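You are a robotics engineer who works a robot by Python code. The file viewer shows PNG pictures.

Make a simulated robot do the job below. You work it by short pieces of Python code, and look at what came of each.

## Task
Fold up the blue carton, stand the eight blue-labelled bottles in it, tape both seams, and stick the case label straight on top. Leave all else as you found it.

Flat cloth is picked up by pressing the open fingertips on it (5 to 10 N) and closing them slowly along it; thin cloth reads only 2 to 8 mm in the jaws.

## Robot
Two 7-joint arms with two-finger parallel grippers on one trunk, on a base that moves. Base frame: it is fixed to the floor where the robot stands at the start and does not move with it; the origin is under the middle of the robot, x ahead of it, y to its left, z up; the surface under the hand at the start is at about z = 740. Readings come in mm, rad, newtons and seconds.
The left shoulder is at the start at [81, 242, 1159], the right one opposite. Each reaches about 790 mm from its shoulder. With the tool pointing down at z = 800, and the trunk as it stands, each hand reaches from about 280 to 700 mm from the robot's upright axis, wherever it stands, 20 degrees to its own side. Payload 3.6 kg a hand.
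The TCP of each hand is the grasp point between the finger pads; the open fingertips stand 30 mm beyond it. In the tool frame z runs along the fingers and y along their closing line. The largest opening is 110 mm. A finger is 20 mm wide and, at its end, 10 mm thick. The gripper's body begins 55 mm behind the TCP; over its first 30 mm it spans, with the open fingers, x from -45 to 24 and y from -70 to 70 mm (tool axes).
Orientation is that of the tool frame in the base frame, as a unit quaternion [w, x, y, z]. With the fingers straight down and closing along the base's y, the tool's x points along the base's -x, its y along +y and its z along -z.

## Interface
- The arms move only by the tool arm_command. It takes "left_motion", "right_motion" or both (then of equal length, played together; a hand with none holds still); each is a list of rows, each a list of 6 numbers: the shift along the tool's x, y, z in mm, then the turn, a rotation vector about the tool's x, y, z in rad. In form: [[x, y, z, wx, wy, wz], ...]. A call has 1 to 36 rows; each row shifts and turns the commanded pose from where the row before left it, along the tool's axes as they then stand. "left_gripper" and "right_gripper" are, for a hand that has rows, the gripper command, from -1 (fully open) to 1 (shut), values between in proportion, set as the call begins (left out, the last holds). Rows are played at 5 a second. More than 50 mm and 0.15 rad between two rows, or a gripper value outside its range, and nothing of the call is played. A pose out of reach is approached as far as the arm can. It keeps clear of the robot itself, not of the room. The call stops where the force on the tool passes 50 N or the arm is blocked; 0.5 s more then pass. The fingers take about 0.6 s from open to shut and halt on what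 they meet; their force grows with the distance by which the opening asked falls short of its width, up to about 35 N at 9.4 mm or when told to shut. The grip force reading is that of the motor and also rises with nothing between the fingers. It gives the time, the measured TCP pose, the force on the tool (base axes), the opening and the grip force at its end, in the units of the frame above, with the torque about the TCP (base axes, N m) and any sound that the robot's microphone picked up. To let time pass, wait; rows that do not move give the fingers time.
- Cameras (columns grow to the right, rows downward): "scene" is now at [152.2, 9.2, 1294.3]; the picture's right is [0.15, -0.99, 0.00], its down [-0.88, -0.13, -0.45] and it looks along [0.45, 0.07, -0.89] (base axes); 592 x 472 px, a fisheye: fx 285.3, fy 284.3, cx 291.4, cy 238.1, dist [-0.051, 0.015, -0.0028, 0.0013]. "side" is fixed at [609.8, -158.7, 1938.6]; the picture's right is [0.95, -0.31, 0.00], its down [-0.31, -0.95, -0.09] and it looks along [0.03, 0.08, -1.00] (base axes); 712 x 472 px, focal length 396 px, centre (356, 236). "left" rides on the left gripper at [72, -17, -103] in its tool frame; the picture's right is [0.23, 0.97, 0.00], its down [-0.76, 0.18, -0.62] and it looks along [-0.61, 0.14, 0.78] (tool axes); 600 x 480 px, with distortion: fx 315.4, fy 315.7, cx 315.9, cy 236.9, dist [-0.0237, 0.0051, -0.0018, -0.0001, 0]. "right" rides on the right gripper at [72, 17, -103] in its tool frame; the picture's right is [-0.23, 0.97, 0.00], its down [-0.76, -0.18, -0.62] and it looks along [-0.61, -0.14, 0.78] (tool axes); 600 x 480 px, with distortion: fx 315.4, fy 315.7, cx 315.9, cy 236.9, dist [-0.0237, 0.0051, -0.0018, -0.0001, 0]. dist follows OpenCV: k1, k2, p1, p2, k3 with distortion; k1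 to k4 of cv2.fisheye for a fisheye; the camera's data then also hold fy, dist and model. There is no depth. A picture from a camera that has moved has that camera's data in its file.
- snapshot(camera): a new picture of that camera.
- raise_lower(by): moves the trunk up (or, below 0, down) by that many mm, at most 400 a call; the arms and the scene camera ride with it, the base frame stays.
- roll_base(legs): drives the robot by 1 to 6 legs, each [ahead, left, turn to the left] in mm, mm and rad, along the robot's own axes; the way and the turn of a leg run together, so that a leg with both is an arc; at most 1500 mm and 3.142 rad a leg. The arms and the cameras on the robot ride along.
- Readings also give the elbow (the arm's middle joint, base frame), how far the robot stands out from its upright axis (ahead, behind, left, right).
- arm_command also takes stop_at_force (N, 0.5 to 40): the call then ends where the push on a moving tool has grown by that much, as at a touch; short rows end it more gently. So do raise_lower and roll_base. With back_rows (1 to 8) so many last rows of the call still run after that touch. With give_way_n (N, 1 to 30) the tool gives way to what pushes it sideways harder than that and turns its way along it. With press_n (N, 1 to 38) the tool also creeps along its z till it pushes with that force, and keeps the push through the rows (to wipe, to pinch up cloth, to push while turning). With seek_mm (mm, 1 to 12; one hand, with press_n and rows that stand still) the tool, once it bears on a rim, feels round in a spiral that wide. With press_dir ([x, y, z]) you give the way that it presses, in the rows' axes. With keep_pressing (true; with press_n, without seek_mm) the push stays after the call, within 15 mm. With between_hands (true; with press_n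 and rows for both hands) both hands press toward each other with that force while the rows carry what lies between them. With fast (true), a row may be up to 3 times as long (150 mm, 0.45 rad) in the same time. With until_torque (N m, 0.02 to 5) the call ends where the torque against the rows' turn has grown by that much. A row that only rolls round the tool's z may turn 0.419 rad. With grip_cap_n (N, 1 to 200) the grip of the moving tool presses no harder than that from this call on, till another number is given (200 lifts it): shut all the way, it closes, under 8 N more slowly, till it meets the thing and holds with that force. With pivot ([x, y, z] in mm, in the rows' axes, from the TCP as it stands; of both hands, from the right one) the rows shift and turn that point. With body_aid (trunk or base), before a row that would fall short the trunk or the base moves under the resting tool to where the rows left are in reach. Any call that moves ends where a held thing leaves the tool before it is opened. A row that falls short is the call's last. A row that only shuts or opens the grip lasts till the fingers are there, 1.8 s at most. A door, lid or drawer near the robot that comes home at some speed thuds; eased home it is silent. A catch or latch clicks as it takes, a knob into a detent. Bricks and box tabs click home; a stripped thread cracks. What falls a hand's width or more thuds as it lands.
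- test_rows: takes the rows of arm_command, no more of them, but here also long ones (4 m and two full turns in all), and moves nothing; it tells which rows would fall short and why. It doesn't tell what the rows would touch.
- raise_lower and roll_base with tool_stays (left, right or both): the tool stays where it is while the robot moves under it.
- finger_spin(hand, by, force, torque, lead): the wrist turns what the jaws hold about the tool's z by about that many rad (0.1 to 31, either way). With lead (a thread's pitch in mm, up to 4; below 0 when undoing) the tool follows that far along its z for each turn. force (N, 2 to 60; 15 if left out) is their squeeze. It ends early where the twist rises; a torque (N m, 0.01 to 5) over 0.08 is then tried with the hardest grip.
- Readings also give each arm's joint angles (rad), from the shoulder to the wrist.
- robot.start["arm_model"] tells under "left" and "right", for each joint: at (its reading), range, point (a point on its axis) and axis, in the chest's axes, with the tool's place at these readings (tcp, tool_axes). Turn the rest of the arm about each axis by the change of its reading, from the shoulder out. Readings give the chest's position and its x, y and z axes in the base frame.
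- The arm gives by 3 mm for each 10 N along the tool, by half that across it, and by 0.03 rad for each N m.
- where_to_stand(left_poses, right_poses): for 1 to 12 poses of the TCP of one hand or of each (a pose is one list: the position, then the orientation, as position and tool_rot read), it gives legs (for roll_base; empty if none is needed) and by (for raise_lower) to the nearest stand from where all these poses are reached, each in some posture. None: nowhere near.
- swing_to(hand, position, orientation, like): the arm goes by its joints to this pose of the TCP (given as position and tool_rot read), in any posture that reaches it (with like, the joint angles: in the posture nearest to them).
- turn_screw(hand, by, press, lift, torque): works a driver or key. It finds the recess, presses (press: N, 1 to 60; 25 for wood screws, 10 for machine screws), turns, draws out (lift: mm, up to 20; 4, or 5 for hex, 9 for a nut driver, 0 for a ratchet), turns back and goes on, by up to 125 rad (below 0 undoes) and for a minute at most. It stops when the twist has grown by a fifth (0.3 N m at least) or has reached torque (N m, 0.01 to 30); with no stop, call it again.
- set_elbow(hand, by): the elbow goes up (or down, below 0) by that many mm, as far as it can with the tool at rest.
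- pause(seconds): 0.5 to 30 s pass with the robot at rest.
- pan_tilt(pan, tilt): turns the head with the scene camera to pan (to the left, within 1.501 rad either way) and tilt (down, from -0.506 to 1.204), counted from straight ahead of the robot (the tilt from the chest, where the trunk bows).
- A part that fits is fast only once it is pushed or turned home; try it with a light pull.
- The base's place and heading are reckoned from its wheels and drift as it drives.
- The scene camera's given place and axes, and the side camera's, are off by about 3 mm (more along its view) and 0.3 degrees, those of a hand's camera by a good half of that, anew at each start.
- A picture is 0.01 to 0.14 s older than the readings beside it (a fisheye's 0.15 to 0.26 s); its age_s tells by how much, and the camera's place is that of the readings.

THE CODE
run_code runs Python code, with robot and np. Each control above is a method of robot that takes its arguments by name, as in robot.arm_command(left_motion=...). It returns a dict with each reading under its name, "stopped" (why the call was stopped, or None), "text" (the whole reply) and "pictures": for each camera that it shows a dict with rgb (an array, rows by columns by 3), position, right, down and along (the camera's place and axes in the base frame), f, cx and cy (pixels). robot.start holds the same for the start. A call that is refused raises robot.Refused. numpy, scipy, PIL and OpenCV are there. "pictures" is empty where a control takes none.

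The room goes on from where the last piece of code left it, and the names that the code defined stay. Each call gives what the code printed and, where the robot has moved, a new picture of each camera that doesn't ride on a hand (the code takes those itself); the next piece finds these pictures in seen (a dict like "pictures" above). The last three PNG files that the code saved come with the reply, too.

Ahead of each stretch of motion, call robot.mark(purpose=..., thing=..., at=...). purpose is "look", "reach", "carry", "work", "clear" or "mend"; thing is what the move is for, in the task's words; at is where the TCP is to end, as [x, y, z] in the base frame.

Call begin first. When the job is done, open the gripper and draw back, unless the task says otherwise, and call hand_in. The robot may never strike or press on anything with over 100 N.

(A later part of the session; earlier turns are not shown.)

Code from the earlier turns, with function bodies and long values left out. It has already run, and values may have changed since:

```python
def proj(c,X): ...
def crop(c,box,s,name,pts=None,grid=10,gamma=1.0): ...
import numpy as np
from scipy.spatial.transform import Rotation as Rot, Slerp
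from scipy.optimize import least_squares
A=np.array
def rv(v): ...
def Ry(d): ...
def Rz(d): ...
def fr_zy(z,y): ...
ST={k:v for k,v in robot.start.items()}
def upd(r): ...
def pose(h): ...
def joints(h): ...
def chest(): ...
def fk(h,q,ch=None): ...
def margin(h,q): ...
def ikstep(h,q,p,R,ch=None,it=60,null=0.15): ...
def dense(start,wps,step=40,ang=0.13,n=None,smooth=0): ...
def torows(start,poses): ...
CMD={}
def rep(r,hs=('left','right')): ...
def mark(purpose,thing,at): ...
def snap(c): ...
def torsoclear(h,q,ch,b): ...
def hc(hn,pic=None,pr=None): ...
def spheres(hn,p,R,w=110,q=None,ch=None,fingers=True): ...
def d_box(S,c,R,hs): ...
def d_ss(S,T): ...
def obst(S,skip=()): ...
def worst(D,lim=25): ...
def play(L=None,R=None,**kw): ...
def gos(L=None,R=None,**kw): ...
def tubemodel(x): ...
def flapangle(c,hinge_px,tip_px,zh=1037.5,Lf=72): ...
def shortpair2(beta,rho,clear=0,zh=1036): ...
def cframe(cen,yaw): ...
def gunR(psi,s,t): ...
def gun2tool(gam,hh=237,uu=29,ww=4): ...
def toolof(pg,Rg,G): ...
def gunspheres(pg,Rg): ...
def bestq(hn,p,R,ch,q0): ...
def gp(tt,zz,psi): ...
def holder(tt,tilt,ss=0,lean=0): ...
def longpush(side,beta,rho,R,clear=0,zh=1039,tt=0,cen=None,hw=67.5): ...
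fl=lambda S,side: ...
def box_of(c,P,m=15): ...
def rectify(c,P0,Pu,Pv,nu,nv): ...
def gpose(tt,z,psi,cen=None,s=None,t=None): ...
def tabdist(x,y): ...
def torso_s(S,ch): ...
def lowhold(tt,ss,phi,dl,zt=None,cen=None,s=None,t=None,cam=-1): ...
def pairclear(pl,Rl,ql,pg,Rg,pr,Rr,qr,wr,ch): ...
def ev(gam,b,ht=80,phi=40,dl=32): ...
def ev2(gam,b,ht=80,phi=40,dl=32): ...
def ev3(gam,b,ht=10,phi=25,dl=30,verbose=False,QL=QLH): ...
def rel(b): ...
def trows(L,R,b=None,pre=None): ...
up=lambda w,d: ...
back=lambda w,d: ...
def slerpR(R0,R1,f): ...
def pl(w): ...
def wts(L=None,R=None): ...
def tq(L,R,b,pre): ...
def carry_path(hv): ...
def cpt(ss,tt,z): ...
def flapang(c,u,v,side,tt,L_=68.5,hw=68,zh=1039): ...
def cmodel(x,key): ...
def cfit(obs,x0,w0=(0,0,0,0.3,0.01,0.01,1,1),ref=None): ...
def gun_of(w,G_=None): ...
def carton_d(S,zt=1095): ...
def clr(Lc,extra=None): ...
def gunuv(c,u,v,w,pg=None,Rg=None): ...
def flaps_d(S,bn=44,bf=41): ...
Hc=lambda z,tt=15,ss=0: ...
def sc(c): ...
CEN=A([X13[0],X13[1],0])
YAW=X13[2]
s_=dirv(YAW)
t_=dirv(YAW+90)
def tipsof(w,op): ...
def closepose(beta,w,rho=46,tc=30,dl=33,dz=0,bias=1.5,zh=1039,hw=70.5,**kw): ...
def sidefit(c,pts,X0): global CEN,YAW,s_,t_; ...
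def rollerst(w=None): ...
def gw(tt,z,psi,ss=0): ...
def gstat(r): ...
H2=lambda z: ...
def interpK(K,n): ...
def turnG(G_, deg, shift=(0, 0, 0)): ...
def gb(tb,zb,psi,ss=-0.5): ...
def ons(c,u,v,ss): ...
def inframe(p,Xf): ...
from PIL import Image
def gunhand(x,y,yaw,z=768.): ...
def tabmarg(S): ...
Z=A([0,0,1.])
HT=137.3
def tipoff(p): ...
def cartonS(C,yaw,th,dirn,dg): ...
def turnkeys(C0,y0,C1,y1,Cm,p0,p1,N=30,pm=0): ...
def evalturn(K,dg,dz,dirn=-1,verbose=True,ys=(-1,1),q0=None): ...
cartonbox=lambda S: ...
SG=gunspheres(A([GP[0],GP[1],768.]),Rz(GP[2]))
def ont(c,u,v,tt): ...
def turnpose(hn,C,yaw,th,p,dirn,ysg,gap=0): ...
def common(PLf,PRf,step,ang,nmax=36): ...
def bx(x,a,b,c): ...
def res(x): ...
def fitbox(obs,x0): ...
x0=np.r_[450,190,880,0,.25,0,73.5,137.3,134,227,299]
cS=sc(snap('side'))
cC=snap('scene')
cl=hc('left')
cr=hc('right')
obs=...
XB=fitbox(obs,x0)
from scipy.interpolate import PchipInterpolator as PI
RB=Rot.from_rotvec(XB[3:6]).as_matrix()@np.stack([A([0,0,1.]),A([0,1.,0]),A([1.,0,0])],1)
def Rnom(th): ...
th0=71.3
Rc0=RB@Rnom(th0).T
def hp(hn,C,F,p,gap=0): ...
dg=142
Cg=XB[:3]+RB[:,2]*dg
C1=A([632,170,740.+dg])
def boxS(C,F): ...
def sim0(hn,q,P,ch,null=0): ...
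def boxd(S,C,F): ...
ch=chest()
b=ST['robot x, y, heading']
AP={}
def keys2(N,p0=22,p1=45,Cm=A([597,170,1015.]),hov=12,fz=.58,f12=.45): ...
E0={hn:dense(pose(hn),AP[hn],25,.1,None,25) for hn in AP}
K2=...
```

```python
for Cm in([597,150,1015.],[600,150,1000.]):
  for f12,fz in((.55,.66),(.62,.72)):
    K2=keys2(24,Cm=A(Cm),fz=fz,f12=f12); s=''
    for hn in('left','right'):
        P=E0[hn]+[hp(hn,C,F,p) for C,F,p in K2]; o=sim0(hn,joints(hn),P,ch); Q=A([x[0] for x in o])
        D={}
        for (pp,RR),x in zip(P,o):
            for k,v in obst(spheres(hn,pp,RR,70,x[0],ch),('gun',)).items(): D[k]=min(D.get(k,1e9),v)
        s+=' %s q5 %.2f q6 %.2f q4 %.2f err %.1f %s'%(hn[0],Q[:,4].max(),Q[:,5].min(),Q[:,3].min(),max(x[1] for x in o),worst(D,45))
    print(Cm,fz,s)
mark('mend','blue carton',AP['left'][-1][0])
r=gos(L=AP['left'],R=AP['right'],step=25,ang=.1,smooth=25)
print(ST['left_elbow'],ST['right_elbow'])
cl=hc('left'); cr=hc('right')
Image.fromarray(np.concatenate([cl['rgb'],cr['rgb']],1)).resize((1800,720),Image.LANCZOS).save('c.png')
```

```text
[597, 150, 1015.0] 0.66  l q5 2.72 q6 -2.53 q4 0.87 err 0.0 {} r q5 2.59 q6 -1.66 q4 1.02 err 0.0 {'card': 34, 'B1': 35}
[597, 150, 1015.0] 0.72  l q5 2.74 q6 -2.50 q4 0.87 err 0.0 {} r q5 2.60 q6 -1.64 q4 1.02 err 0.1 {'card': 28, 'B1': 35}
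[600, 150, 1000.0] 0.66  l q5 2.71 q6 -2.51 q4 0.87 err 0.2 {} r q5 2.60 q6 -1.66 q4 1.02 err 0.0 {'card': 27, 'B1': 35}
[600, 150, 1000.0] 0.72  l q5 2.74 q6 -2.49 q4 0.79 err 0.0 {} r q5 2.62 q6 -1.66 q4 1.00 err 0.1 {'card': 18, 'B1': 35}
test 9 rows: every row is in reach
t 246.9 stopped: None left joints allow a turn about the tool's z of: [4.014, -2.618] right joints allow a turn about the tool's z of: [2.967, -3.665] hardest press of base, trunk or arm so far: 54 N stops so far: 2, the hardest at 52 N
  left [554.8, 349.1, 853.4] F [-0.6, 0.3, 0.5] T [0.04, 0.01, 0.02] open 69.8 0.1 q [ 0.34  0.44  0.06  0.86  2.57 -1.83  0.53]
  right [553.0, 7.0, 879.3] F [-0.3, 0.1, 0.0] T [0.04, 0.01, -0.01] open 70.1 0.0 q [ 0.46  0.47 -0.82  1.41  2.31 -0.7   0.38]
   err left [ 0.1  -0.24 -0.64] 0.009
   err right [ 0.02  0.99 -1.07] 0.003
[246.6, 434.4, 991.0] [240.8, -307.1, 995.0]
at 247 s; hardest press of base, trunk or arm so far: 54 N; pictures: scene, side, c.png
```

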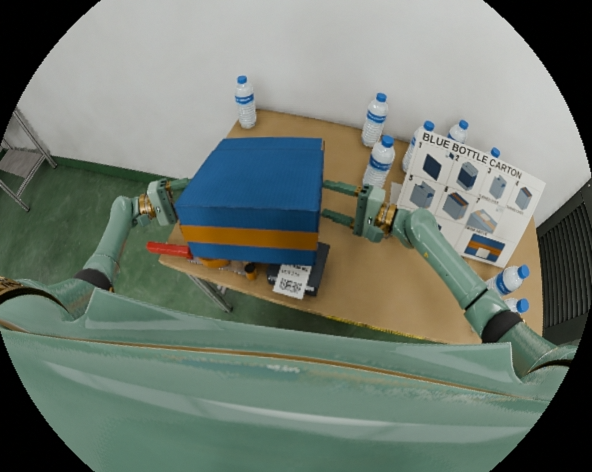

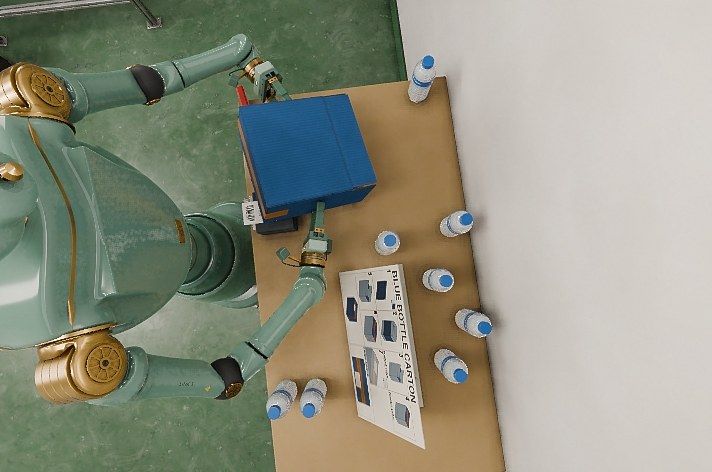

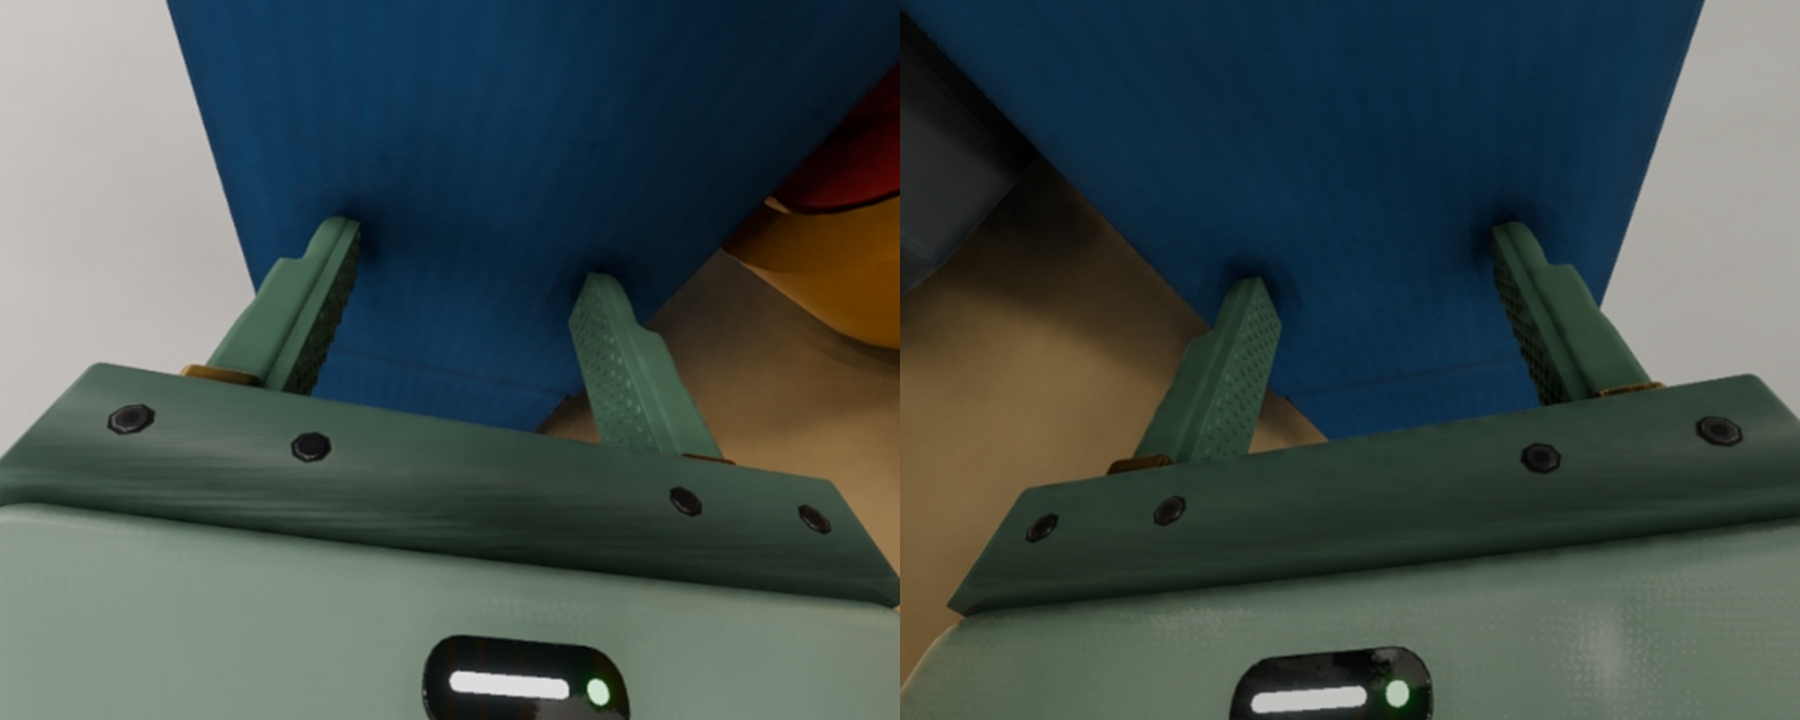

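```python
z6=[[0.]*6]*4
r=upd(robot.arm_command(left_motion=z6,right_motion=z6,press_n=11,between_hands=True)); CMD.clear(); rep(r)
G0={hn:hp(hn,Cg,RB,22) for hn in('left','right')}
print([ (pose(hn)[0]-G0[hn][0])@RB for hn in G0])
fl=A(r['left_mean force'])@RB[:,1]; fr_=A(r['right_mean force'])@RB[:,1]; print(fl,fr_)
Kf=keys2(1200,Cm=A([597,150,1015.]),fz=.66,f12=.55)
PLf=[hp('left',C,F,p) for C,F,p in Kf]; PRf=[hp('right',C,F,p) for C,F,p in Kf]
idx=common(PLf,PRf,18,0.11); print(len(idx)-1)
PL=[PLf[i] for i in idx]; PR=[PRf[i] for i in idx]
rowsL=torows(PL[0],PL[1:]); rowsR=torows(PR[0],PR[1:])
ch=chest()
for hn,P in(('left',PL),('right',PR)):
    o=sim0(hn,joints(hn),P,ch); print(hn,'torso',round(min(torsoclear(hn,x[0],ch,b) for x in o)),A([margin(hn,x[0]) for x in o]).min(0))
t=robot.test_rows(left_motion=rowsL,right_motion=rowsR)['text']; print(t)
if 'every row is in reach' in t and fl>6 and fr_<-6 and len(rowsL)<=36:
    mark('carry','blue carton',PL[-1][0])
    r=upd(robot.arm_command(left_motion=rowsL,right_motion=rowsR,press_n=11,between_hands=True)); CMD.clear(); rep(r)
    print(pose('left')[0]-PL[-1][0],pose('right')[0]-PR[-1][0],ST['left_elbow'],ST['right_elbow'])
```

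```text
t 248.2 stopped: None left_mean force: [-0.08, 8.89, -0.89] right_mean force: [0.55, -8.88, 1.52] left joints allow a turn about the tool's z of: [4.014, -2.618] right joints allow a turn about the tool's z of: [2.967, -3.665] hardest press of base, trunk or arm so far: 54 N stops so far: 2, the hardest at 52 N
  left [554.3, 348.8, 853.4] F [-0.5, 9.6, -1.2] T [0.23, -0.05, -0.08] open 69.6 0.5 q [ 0.33  0.44  0.06  0.88  2.55 -1.82  0.53]
  right [553.6, 6.7, 880.3] F [0.7, -10.4, 2.3] T [0.27, -0.02, -0.12] open 70.4 0.6 q [ 0.46  0.46 -0.81  1.4   2.3  -0.7   0.38]
[array([-0.77,  1.51, -0.16]), array([ 0.18, -1.3 ,  0.59])]
8.931516892891857 -8.967375899362926
32
left torso 184 [1.41 0.68 2.36 0.84 0.13 0.35 2.21]
right torso 166 [1.62 0.62 1.7  0.96 0.29 1.19 2.22]
every row is in reach
t 255.1 stopped: None left joints allow a turn about the tool's z of: [2.094, -4.014] right joints allow a turn about the tool's z of: [3.84, -2.269] hardest press of base, trunk or arm so far: 54 N stops so far: 2, the hardest at 52 N
  left [632.3, 338.9, 915.5] F [0.9, 9.9, 0.0] T [0.14, -0.03, 0.06] open 69.6 0.4 q [ 0.75  0.35  0.07  1.    1.83 -2.27 -0.81]
  right [633.7, 3.7, 914.3] F [0.7, -9.5, 0.4] T [-0.13, 0.0, -0.04] open 70.3 0.1 q [ 0.91  0.22 -0.74  1.04  1.81 -1.55 -0.77]
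[0.3  2.17 0.29] [ 1.7   0.43 -0.91] [351.1, 404.8, 1043.4] [359.9, -233.9, 1061.3]
at 255 s; hardest press of base, trunk or arm so far: 54 N; pictures: scene, side
```

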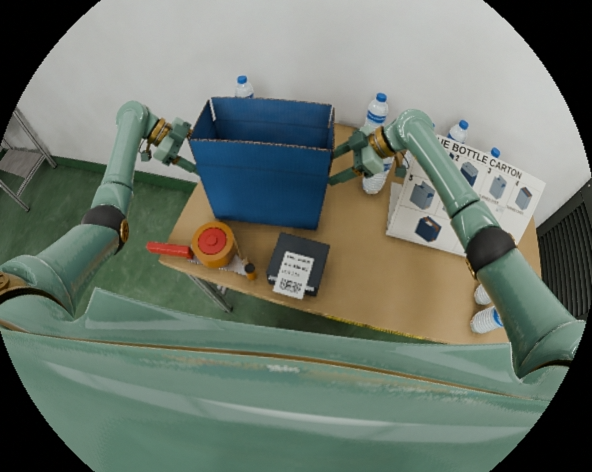

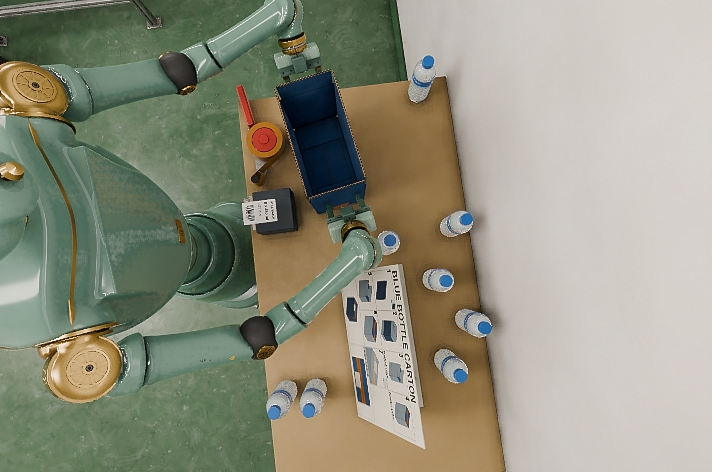

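```python
cS=sc(snap('side')); cC=snap('scene')
crop(cS,(260,50,390,230),7,'a.png',grid=10)
crop(cC,(170,80,360,240),7,'b.png',grid=10)
cl=hc('left'); cr=hc('right')
Image.fromarray(np.concatenate([cl['rgb'],cr['rgb']],1)).resize((1800,720),Image.LANCZOS).save('c.png')
```

```text
at 255 s; hardest press of base, trunk or arm so far: 54 N; pictures: a.png, b.png, c.png
```

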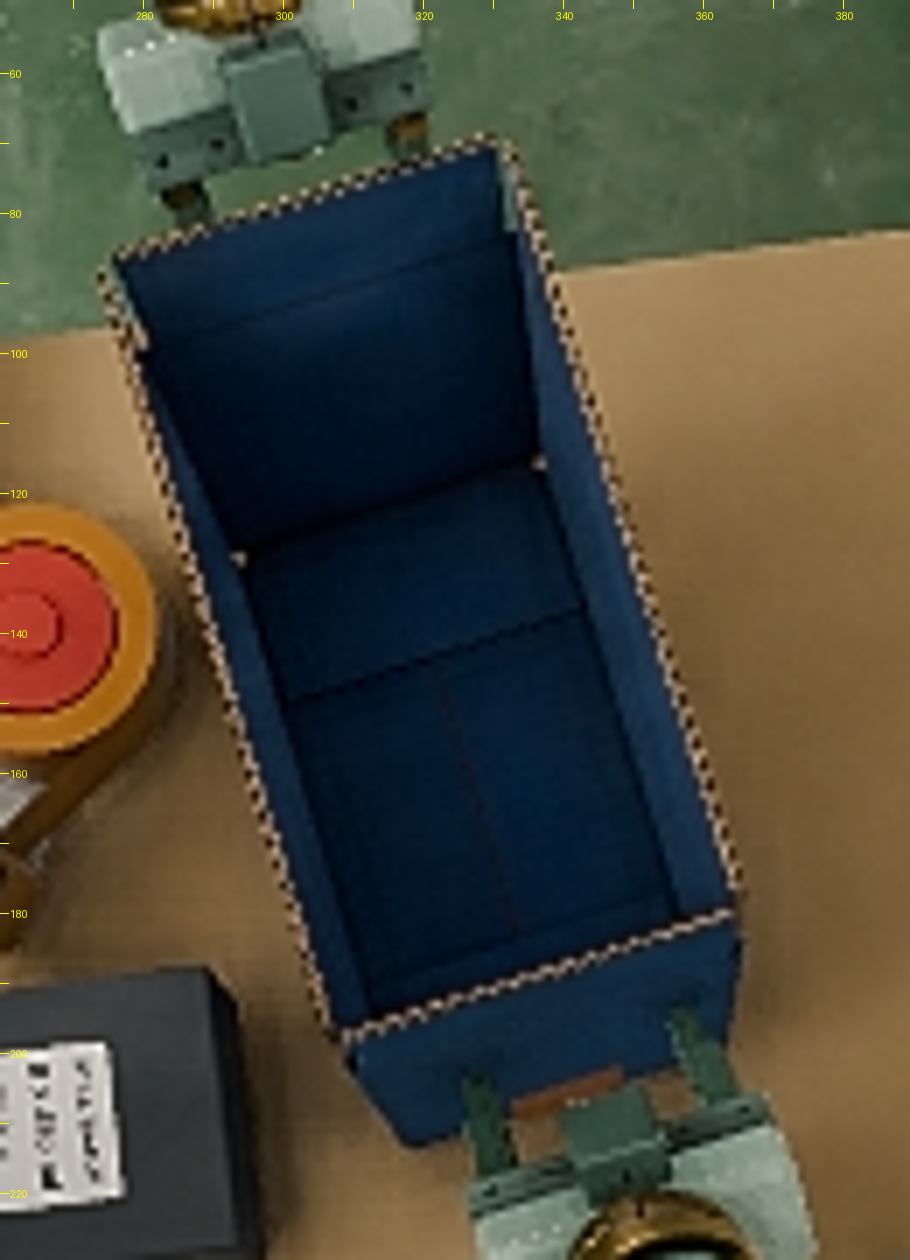

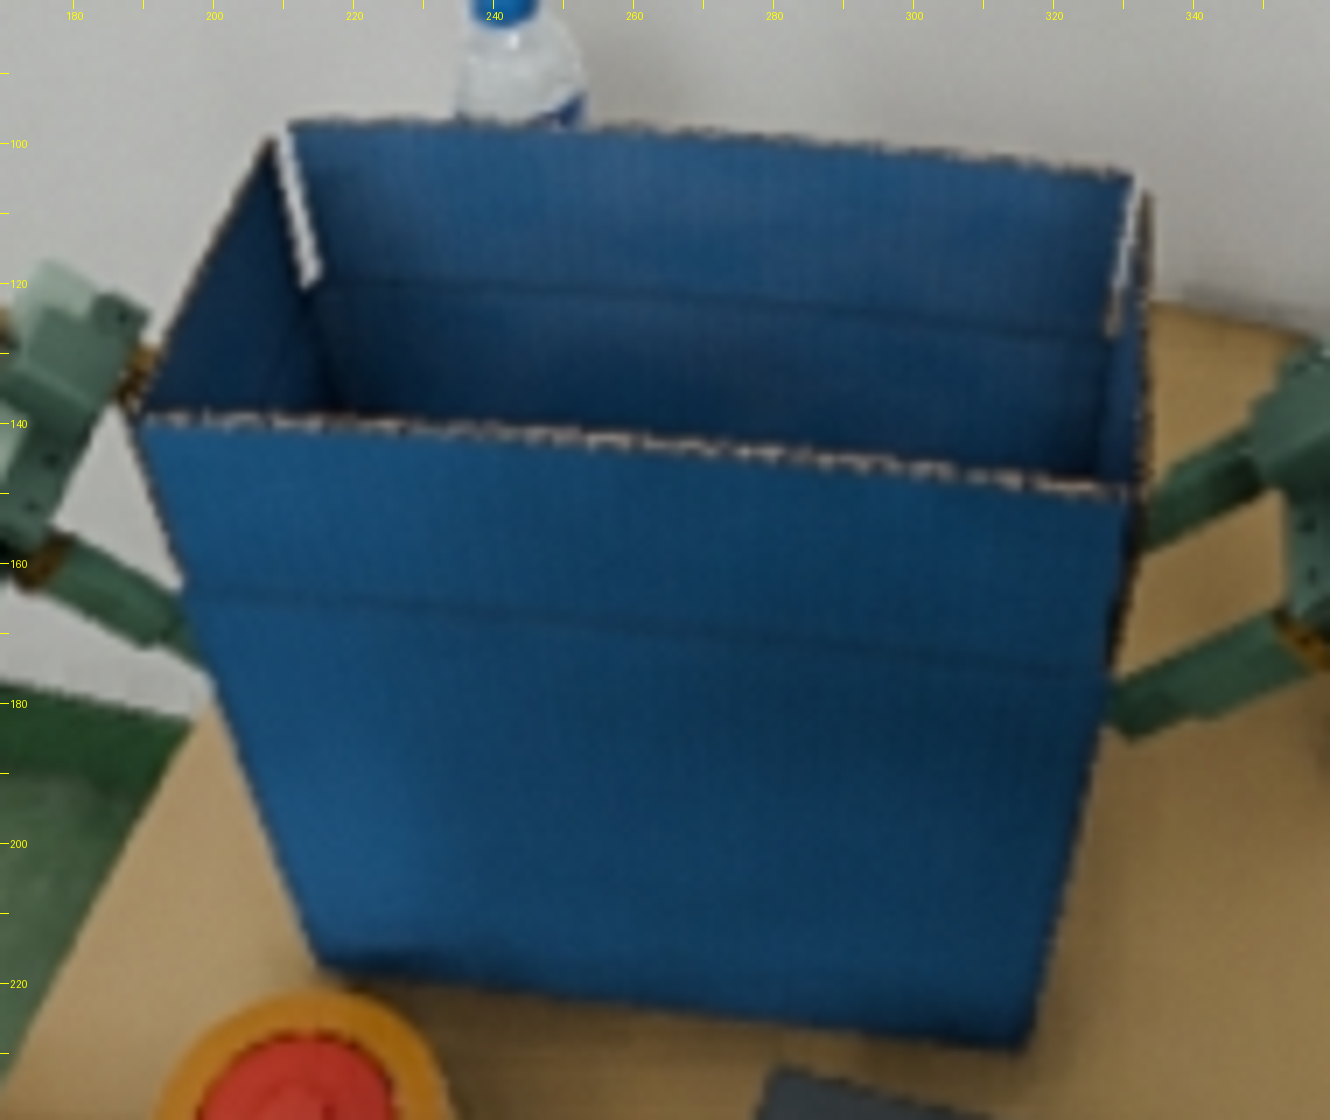

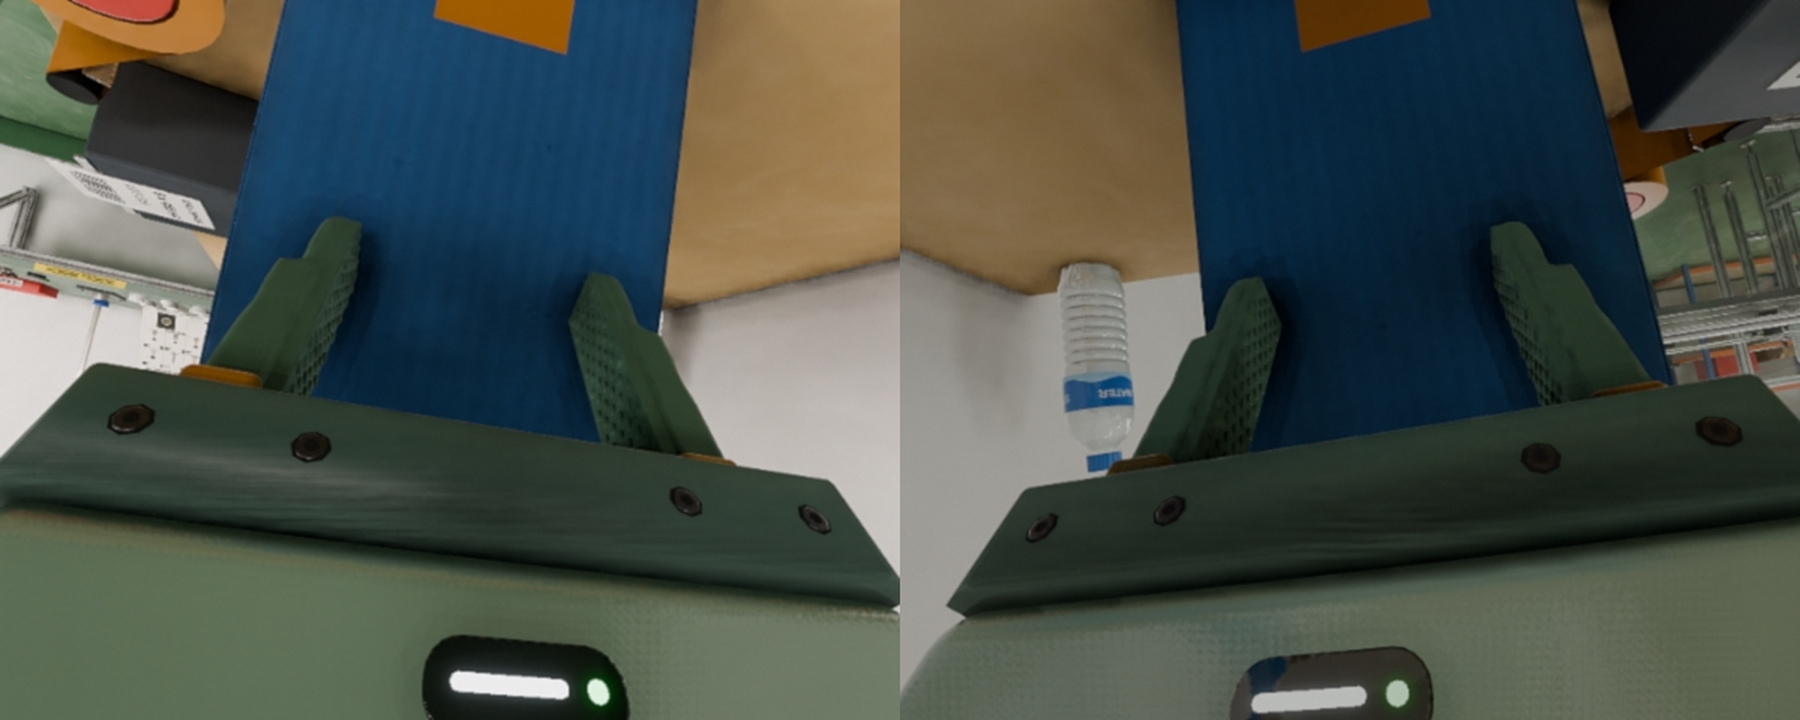

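```python
def relrows(hn,d,n):
    R=pose(hn)[1]; v=R.T@A(d,float)/n; return [[float(x) for x in v]+[0.,0.,0.]]*n
mark('carry','blue carton',pose('left')[0]-A([0,0,12]))
r=upd(robot.arm_command(left_motion=relrows('left',[0,0,-22],5),right_motion=relrows('right',[0,0,-22],5),stop_at_force=3.5)); CMD.clear(); rep(r)
cS=sc(snap('side')); cC=snap('scene')
crop(cS,(260,50,390,230),7,'a.png',grid=10)
crop(cC,(170,80,360,240),7,'b.png',grid=10)
```

```text
t 256.2 stopped: stopped in row 3 (left hand): the force on the tool changed by as much as was asked; the commanded pose now lies on the row's line, as far along as the tool got left joints allow a turn about the tool's z of: [2.094, -4.014] right joints allow a turn about the tool's z of: [3.84, -2.094] hardest press of base, trunk or arm so far: 54 N stops so far: 2, the hardest at 52 N stopped in row 3 (left hand): the force on the tool changed by as much as was asked; the commanded pose now lies on the row's line, as far along as the tool got
  left [631.5, 338.4, 909.0] F [-0.8, -0.6, -0.1] T [0.03, -0.01, 0.04] open 69.4 0.1 q [ 0.74  0.35  0.07  0.98  1.81 -2.25 -0.84]
  right [633.7, 3.7, 908.9] F [0.3, -0.5, 0.0] T [0.02, 0.05, 0.04] open 70.3 0.0 q [ 0.91  0.21 -0.74  1.02  1.81 -1.54 -0.79]
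at 256 s; hardest press of base, trunk or arm so far: 54 N; pictures: scene, side, a.png, b.png
```

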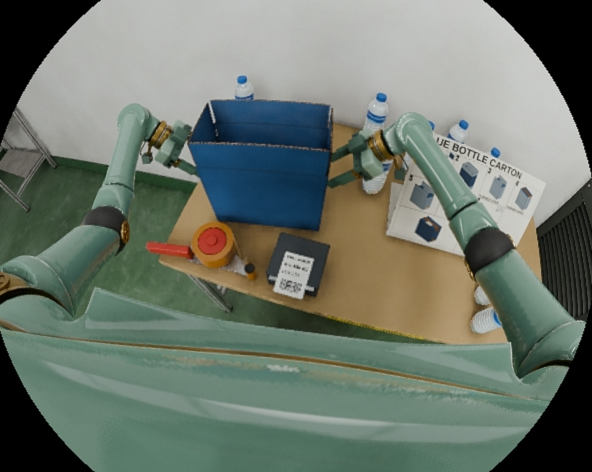

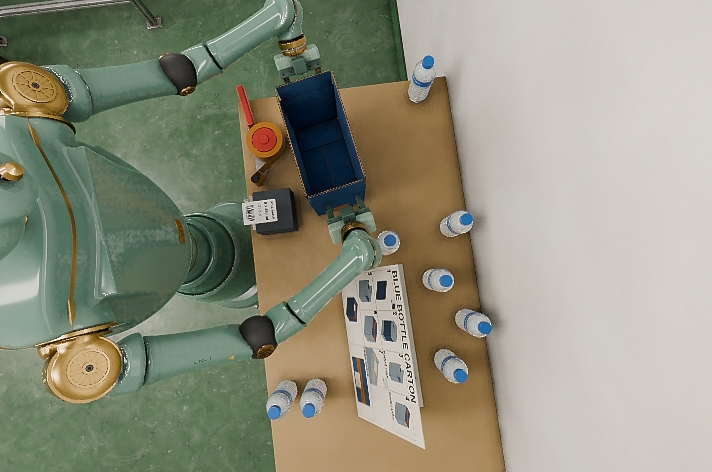

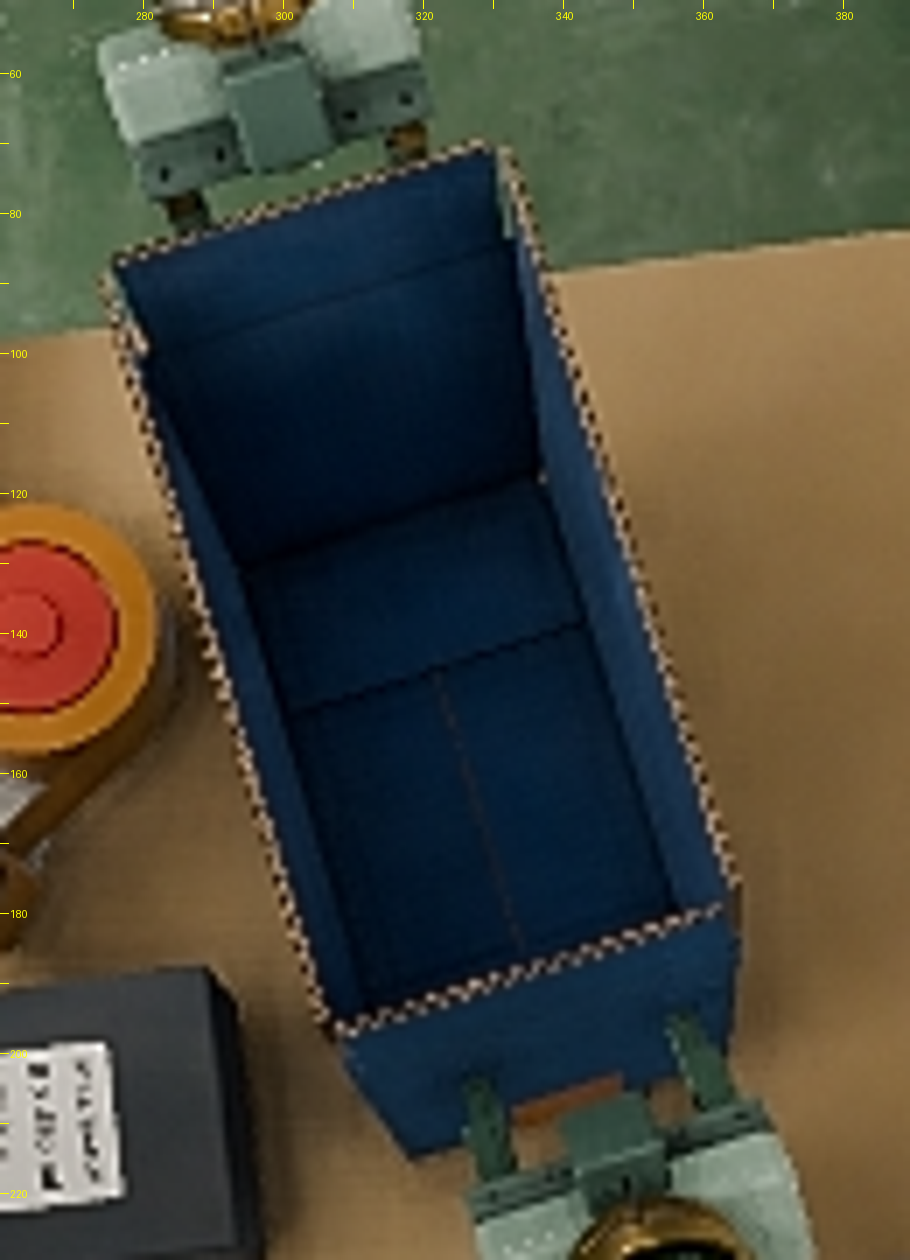

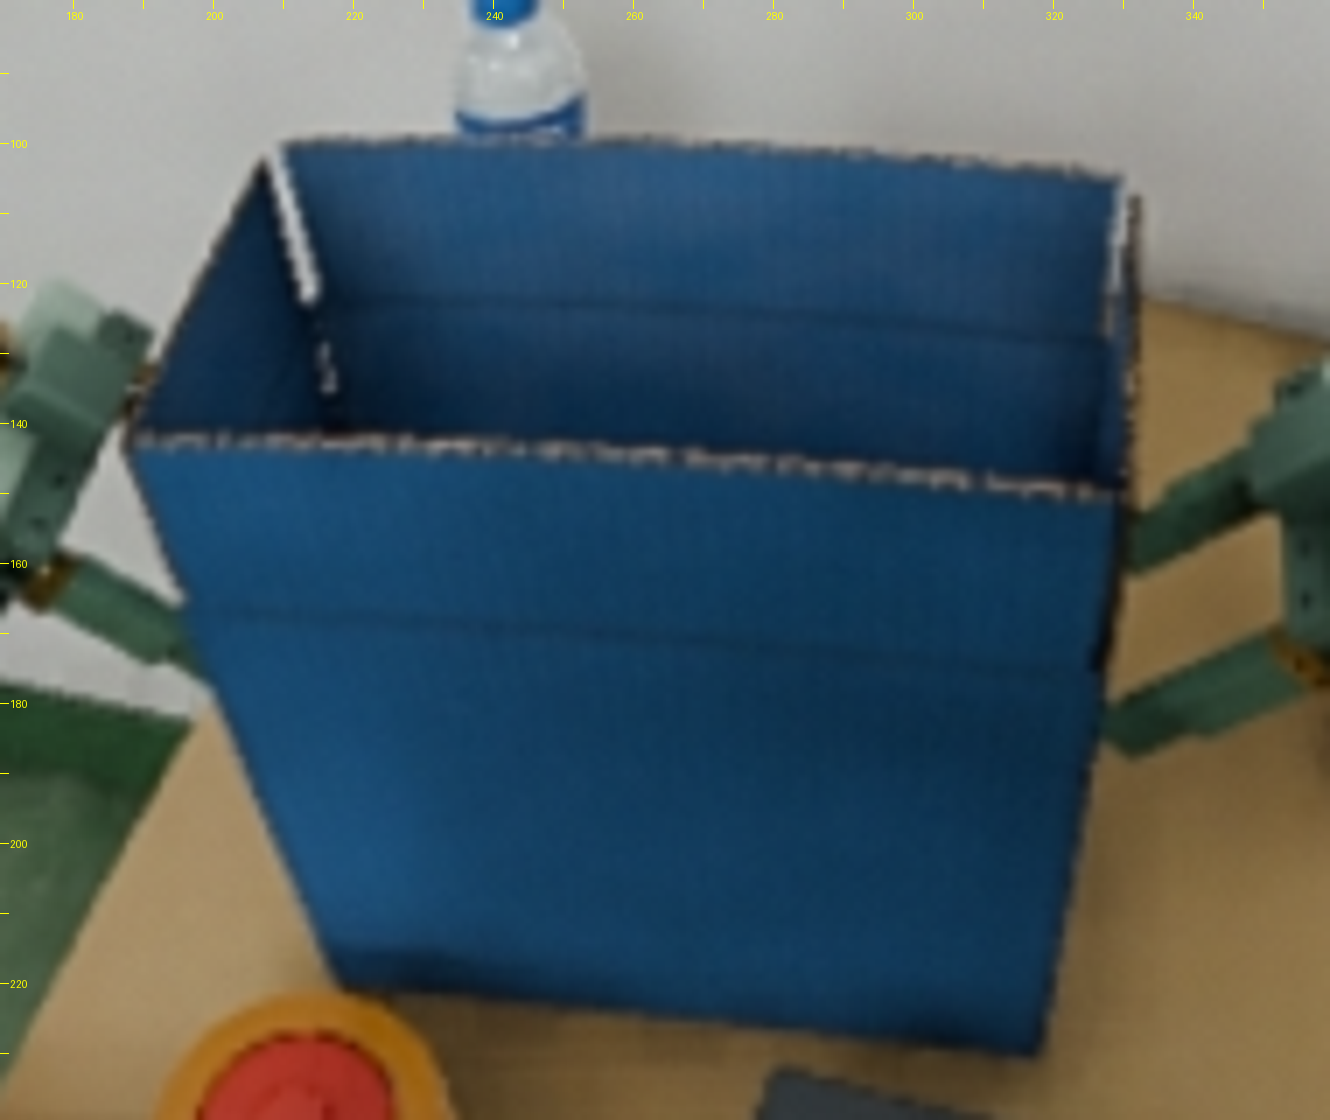

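```python
# x: cx,cy,yaw,skew,hw,lt,ht,sw,zl,zs,zc
def um(x,k):
    s=Rz(x[2]+x[3])@A([1.,0,0]); t=Rz(x[2])@A([0,1.,0]); c=A([x[0],x[1],0]); n,a,b=k
    if n=='lt': return c+s*a*x[4]+t*b*x[5]+Z*x[8]
    if n=='lc': return c+s*a*x[4]+t*b*x[5]+Z*x[10]
    if n=='st': return c+s*a*x[7]+t*b*x[6]+Z*x[9]
    if n=='b': return c+s*a*(x[4]+1.5)+t*b*(x[6]+1.5)+Z*742
oS=[(('lt',-1,1),(274.4,89.4)),(('lt',1,1),(332.3,71.1)),(('lt',1,-1),(365.4,176.4)),(('st',-1,1),(276.3,88)),(('st',1,1),(329.1,70.9)),(('st',-1,-1),(308.3,196.9)),(('st',1,-1),(363.1,179.7)),(('b',-1,-1),(318.7,215.7))]
oC=[(('lt',-1,1),(188.4,143.1)),(('lt',-1,-1),(329.4,150.4)),(('lt',1,1),(210.4,100.7)),(('lt',1,-1),(330.3,105.4)),(('st',1,1),(207.7,102.9)),(('st',1,-1),(332.3,108.1)),(('lc',-1,1),(197.4,167.3)),(('lc',-1,-1),(326.4,175)),(('lc',1,1),(215.1,122.4)),(('lc',1,-1),(328,128.3)),(('b',-1,1),(219,221.1)),(('b',-1,-1),(318.6,230.7))]
xu0=A([632,171,0,0,72,133,136,68,1039,1037,967.])
def ufit(obs,w=(0,0,0,.3,.1,.1,.1,.1,.02,.02,.02),x0=xu0):
    f=least_squares(lambda x:np.r_[np.concatenate([proj(c,um(x,k))[0]-A(uv) for c,k,uv in obs]),(x-x0)*A(w)],x0)
    print(f.x.round(1)); print(f.fun[:2*len(obs)].reshape(-1,2).T.round(1)); return f.x
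xs=ufit([(cS,)+o for o in oS],w=(0,0,0,.3,.1,.1,.1,.1,1,1,1))
xc=ufit([(cC,)+o for o in oC])
xb=ufit([(cS,)+o for o in oS]+[(cC,)+o for o in oC])
cl=hc('left'); cr=hc('right')
Image.fromarray(np.concatenate([cl['rgb'],cr['rgb']],1)).resize((1800,720),Image.LANCZOS).save('c.png')
```

```text
[ 623.7  167.2   -1.     1.3   71.9  132.7  136.7   66.1 1039.1 1036.9  967. ]
[[-0.2 -0.1 -0.3 -0.1  0.3  0.5  0.1 -0.4]
 [ 0.2  0.1  0.3 -0.3 -0.   0.1 -0.3 -0.2]]
[ 624.4  172.9   -0.5    0.5   70.5  131.6  134.2   61.8 1037.2 1036.4  968.4]
[[ 0.3  0.4 -0.3  0.4  0.2 -0.5  0.  -0.3  0.5 -0.2 -0.9  0.1]
 [ 0.4  0.2 -0.1 -0.4  0.3 -0.4 -0.9  0.   0.5  0.2  0.1  0.2]]
[ 624.2  171.6   -0.7    0.7   71.   131.5  136.7   66.9 1036.8 1030.7  968.9]
[[-0.2 -0.9 -0.9 -0.6  0.2  0.5  0.4 -0.1  1.   1.1  0.4  0.8  0.9  1.   0.6  0.4  1.   0.3 -1.3  1.6]
 [-0.8 -0.4 -1.7 -0.8 -0.4 -1.4 -1.8 -1.9  0.6  0.8 -0.2 -0.2  0.8  0.6 -0.9  0.3  0.1  0.1  0.1  0.8]]
at 256 s; hardest press of base, trunk or arm so far: 54 N; pictures: c.png
```

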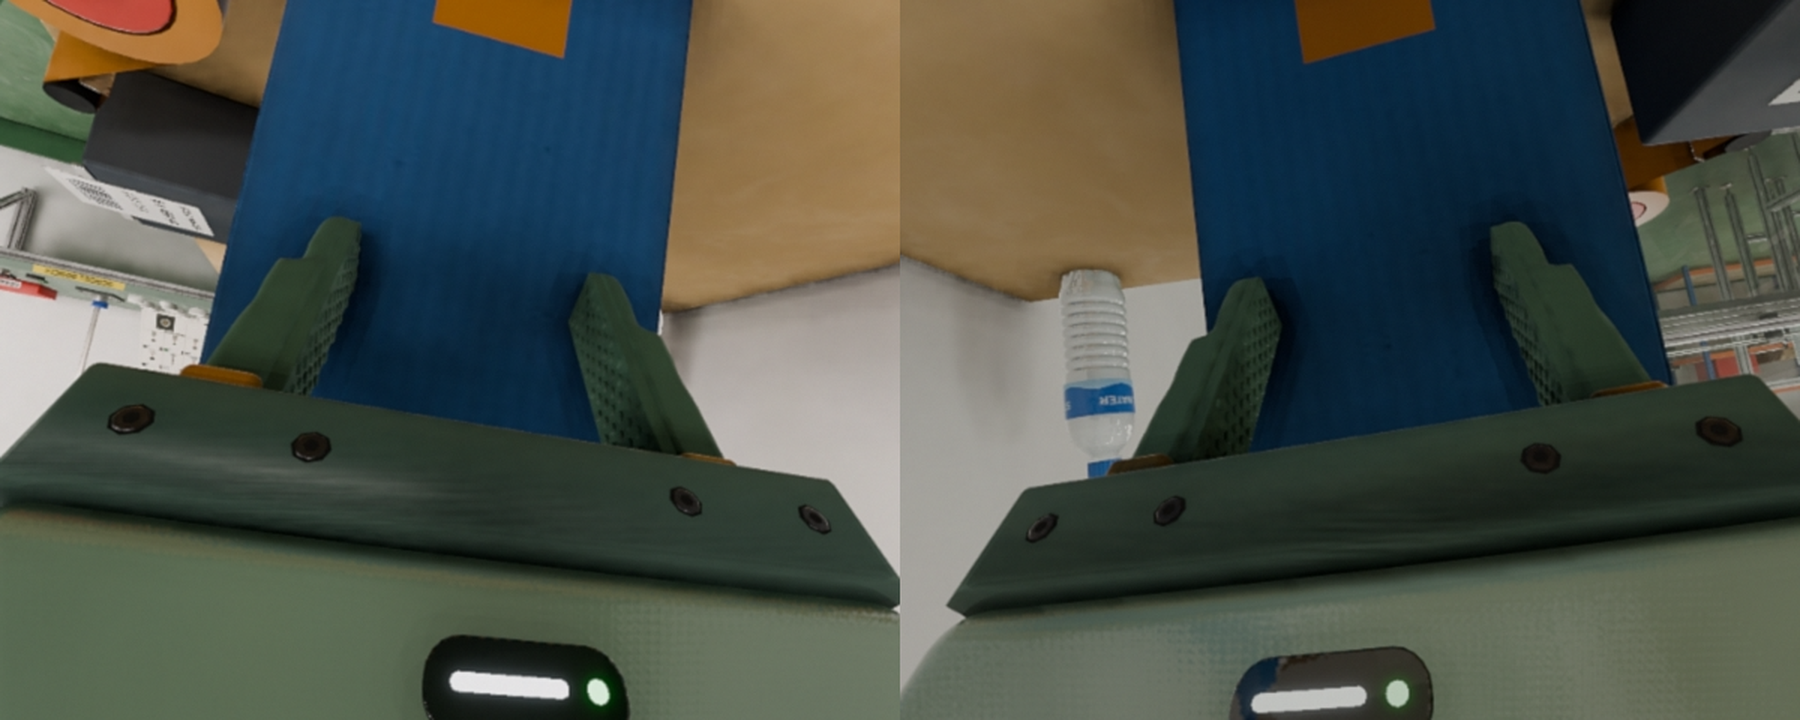

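```python
def setc(x,y,yaw):
    global CEN,YAW,s_,t_
    CEN=A([x,y,0.]); YAW=yaw; s_=Rz(yaw)@A([1.,0,0]); t_=Rz(yaw)@A([0,1.,0])
setc(624,171,-0.7)
print([ont(cl,u/1.5,v/1.5,138.5).round(1) for u,v in((287,0),(202,360),(692,0),(660,325))])
print([ont(cr,u/1.5,v/1.5,-138.5).round(1) for u,v in((275,0),(305,330),(678,0),(768,380))])
# chest model: bow and forward shift against height
print(ST['chest position'],ST['chest axes'])
```

```text
[array([-70.5, 138.5, 805.2]), array([-69.9, 138.5, 927.9]), array([ 75.3, 138.5, 755.8]), array([ 76.1, 138.5, 888.8])]
[array([  74.4, -138.5,  757.7]), array([  75.6, -138.5,  890.9]), array([ -70.1, -138.5,  801.5]), array([ -69.3, -138.5,  932.6])]
[113.4, 65.7, 1258.6] [[0.995, -0.0405, -0.0909], [0.0407, 0.9992, -0.0001], [0.0909, -0.0036, 0.9959]]
at 256 s; hardest press of base, trunk or arm so far: 54 N; pictures: none, as the robot has not moved
```

```python
setc(626.7,171,-0.7)
def chest_b(x,y,hd,dz):
    bow=np.interp(dz,[0,97,152],[9.86,5.2,3.1]); fx=np.interp(dz,[0,97,152],[62.7,32.2,19.4])
    R=Rz(np.degrees(hd)); return R@A([fx,0.3,1162.4+dz])+A([x,y,0]), R@Ry(bow)
def leanR(hn,lean,tilt=0):
    sg=1 if hn=='left' else -1
    R=fr_zy(-sg*t_*np.sin(np.radians(lean))-Z*np.cos(np.radians(lean)),sg*s_)
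    return rv(t_*np.radians(-tilt))@R
def tipc(w): return A([[x,y,30] for x in(-9.5,9.5) for y in(-(w/2+9.5),w/2+9.5)])
def arcroll(H,out,ax_pos,Rs,w,phis,rho,face=-1):
    """flap hinged at H, upright at phi=0, leaning toward `out` for phi>0. face=-1: finger on the inner face, +1 on the outer face.
    tip corners roll without slipping"""
    P=[]; C=tipc(w); p=None
    if not isinstance(Rs,list): Rs=[Rs]*len(phis)
    for ph,R in zip(phis,Rs):
        a=np.radians(ph); d=out*np.sin(a)+Z*np.cos(a); n=(out*np.cos(a)-Z*np.sin(a))*(-face); l=np.cross(d,n)
        F=np.stack([d,n,l],1); W=C@R.T; k=int(np.argmax(W@n+1e-3*(W@d)))
        if p is None:
            p=H+d*rho-n*1.5-W[k]; p=p-l*((p+R[:,2]*30-H)@l)
        else:
            loc=Fp.T@(pp+Wp[k]-H); loc[1]=-1.5; p=H+F@loc-W[k]
        P.append((p,R)); Fp,pp,Wp=F,p,W
    return P
def flapS(phL,phR,phN,phF):
    P=[]
    for sg,ph in((1,phL),(-1,phR)):
        for r_ in np.linspace(0,71,8):
            for a in np.linspace(-66,66,14): P.append(CEN+s_*a+t_*sg*(136.5+r_*np.sin(np.radians(ph)))+Z*(965+r_*np.cos(np.radians(ph))))
    for sg,ph in((-1,phN),(1,phF)):
        for r_ in np.linspace(0,71,8):
            for a in np.linspace(-133,133,27): P.append(CEN+t_*a+s_*sg*(71.2+r_*np.sin(np.radians(ph)))+Z*(967+r_*np.cos(np.radians(ph))))
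    return np.c_[A(P),np.full(len(P),1.5)]
def edgepose(hn,R,tt,z,ss=0):
    sg=1 if hn=='left' else -1
    return CEN+t_*sg*tt+s_*ss+Z*z-R@A([9.5,0,30]),R
PH=[-20,-5,10,25,40,55,68,80,90,97,101]
FS={}
for hn in('left','right'):
    sg=1 if hn=='left' else -1; R=leanR(hn,22); p_,R_=pose(hn)
    arc=arcroll(CEN+t_*sg*136.5+Z*965,t_*sg,0,R,70,PH,53)
    app=dense((p_,R_),[(p_+t_*sg*13+Z*12,R_),edgepose(hn,slerpR(R_,R,.8),160,1010),edgepose(hn,R,156,1060),edgepose(hn,R,116,1060),arc[0]],24,.1,None,14)
    FS[hn]=(app,arc)
n=max(len(FS[h][0]) for h in FS); print([len(FS[h][0]) for h in FS])
ch=chest()
for hn in FS:
    app,arc=FS[hn]; P=app+arc[1:]+[arc[-3],arc[5],arc[4]]
    o=sim0(hn,joints(hn),P,ch)
    F0=flapS(0,0,0,0)
    print(hn,'app clear',[round(d_ss(spheres(hn,*e,70),F0)) for e in app])
    print('  body',[round(d_ss(spheres(hn,*e,70,fingers=False),flapS(max(ph,0),max(ph,0),0,0))) for e,ph in zip(arc,PH)])
    D={}
    for (pp,RR),x in zip(P,o):
        for k,v in obst(spheres(hn,pp,RR,70,x[0],ch),('gun',)).items(): D[k]=min(D.get(k,1e9),v)
    print('  ',worst(D,50),'torso',round(min(torsoclear(hn,x[0],ch,b) for x in o)),'err %.1f'%max(x[1] for x in o),A([margin(hn,x[0]) for x in o]).min(0),o[-1][0])
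    FS[hn]=P
```

```text
[12, 12]
left app clear [45, 29, 14, 10, 8, 7, 6, 22, 24, 27, 17, 8]
  body [54, 62, 64, 64, 65, 68, 71, 68, 66, 64, 62]
   {} torso 199 err 0.2 [1.89 0.78 2.09 0.97 0.57 0.29 2.23] [ 0.93  0.55 -0.3   1.38  2.13 -2.57 -0.15]
right app clear [45, 29, 14, 9, 8, 7, 6, 22, 24, 27, 17, 8]
  body [54, 62, 64, 64, 65, 68, 71, 68, 66, 64, 62]
   {'card': 36, 'B1': 37} torso 171 err 0.2 [1.61 0.55 1.56 1.03 0.85 0.86 2.27] [ 1.23  0.27 -0.97  1.3   1.92 -1.94 -0.11]
at 256 s; hardest press of base, trunk or arm so far: 54 N; pictures: none, as the robot has not moved
```

```python
def buildshort():
    FS={}
    for hn in('left','right'):
        sg=1 if hn=='left' else -1; R=leanR(hn,24); p_,R_=pose(hn)
        arc=arcroll(CEN+t_*sg*136.5+Z*965,t_*sg,0,R,70,PH,53)
        app=dense((p_,R_),[(p_+t_*sg*15+Z*14,R_),edgepose(hn,slerpR(R_,R,.8),168,1010),edgepose(hn,R,164,1060),edgepose(hn,R,114,1060),arc[0]],24,.1,13,14)
        FS[hn]=app+arc[1:]+[arc[-1],arc[-4],arc[5],arc[4]]
    return FS
def buildlong(start,tt=-20):
    FL={}
    for hn in('left','right'):
        sg=1 if hn=='left' else -1; R=leanR(hn,33,20 if hn=='left' else 6)
        arc=arcroll(CEN+s_*sg*71.2+t_*tt+Z*967,s_*sg,0,R,0,PHL,57)
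        p_,R_=start[hn]
        app=dense((p_,R_),[(p_+Z*35-t_*sg*25,R_),(arc[0][0]+t_*sg*40+Z*42,R),(arc[0][0]+Z*22,R),arc[0]],24,.1,10,14)
        FL[hn]=app+arc[1:]+[arc[-1],arc[-4],arc[5],arc[4]]
    return FL
PHL=[-14,0,13,27,42,56,69,81,91,98,102]
FS=buildshort(); FL=buildlong({h:FS[h][-1] for h in FS})
ch=chest(); Q={}
for hn in FS:
    P=FS[hn]+FL[hn]; o=sim0(hn,joints(hn),P,ch); Q[hn]=o
    print(hn,'torso',round(min(torsoclear(hn,x[0],ch,b) for x in o)),'err %.1f'%max(x[1] for x in o),A([margin(hn,x[0]) for x in o]).min(0),o[-1][0])
    print('  app',[round(d_ss(spheres(hn,*e,70),flapS(0,0,0,0))) for e in FS[hn][:13]],[round(d_ss(spheres(hn,*e,max(0,70-35*i)),flapS(55,55,0,0))) for i,e in enumerate(FL[hn][:10])])
    print('  body',[round(d_ss(spheres(hn,*e,0,fingers=False),flapS(55,55,ph,ph))) for e,ph in zip(FL[hn][10:],PHL[1:])])
n0=len(FS['left'])
print('hands',[round(d_ss(spheres('left',*a,0,Q['left'][n0+i][0],ch),spheres('right',*b_,0,Q['right'][n0+i][0],ch))) for i,(a,b_) in enumerate(zip(FL['left'],FL['right']))])
print(len(FS['left']),len(FL['left']))
play(FS['left'],FS['right'],test=True);
```

```text
left torso 140 err 0.2 [1.91 0.44 2.12 0.95 0.56 0.3  2.07] [ 0.95  0.04 -0.11  1.22  1.31 -2.   -0.73]
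  app [47, 33, 20, 16, 15, 15, 13, 21, 28, 24, 27, 17, 7] [26, 41, 51, 44, 38, 33, 30, 23, 17, 15]
  body [51, 54, 56, 59, 62, 55, 48, 43, 39, 37]
right torso 129 err 0.2 [1.63 0.49 1.5  0.81 0.83 0.87 2.25] [ 1.06  0.15 -1.04  1.66  1.6  -1.69  0.12]
  app [47, 33, 19, 15, 15, 15, 13, 21, 28, 24, 27, 17, 7] [27, 42, 52, 43, 34, 27, 21, 16, 13, 4]
  body [41, 41, 42, 45, 49, 54, 59, 61, 58, 57]
hands [281, 254, 217, 180, 146, 118, 95, 73, 47, 41, 50, 65, 76, 90, 102, 106, 107, 108, 108, 108, 108, 107, 102, 90]
27 24
test 27 rows: every row is in reach
at 256 s; hardest press of base, trunk or arm so far: 54 N; pictures: scene, side
```

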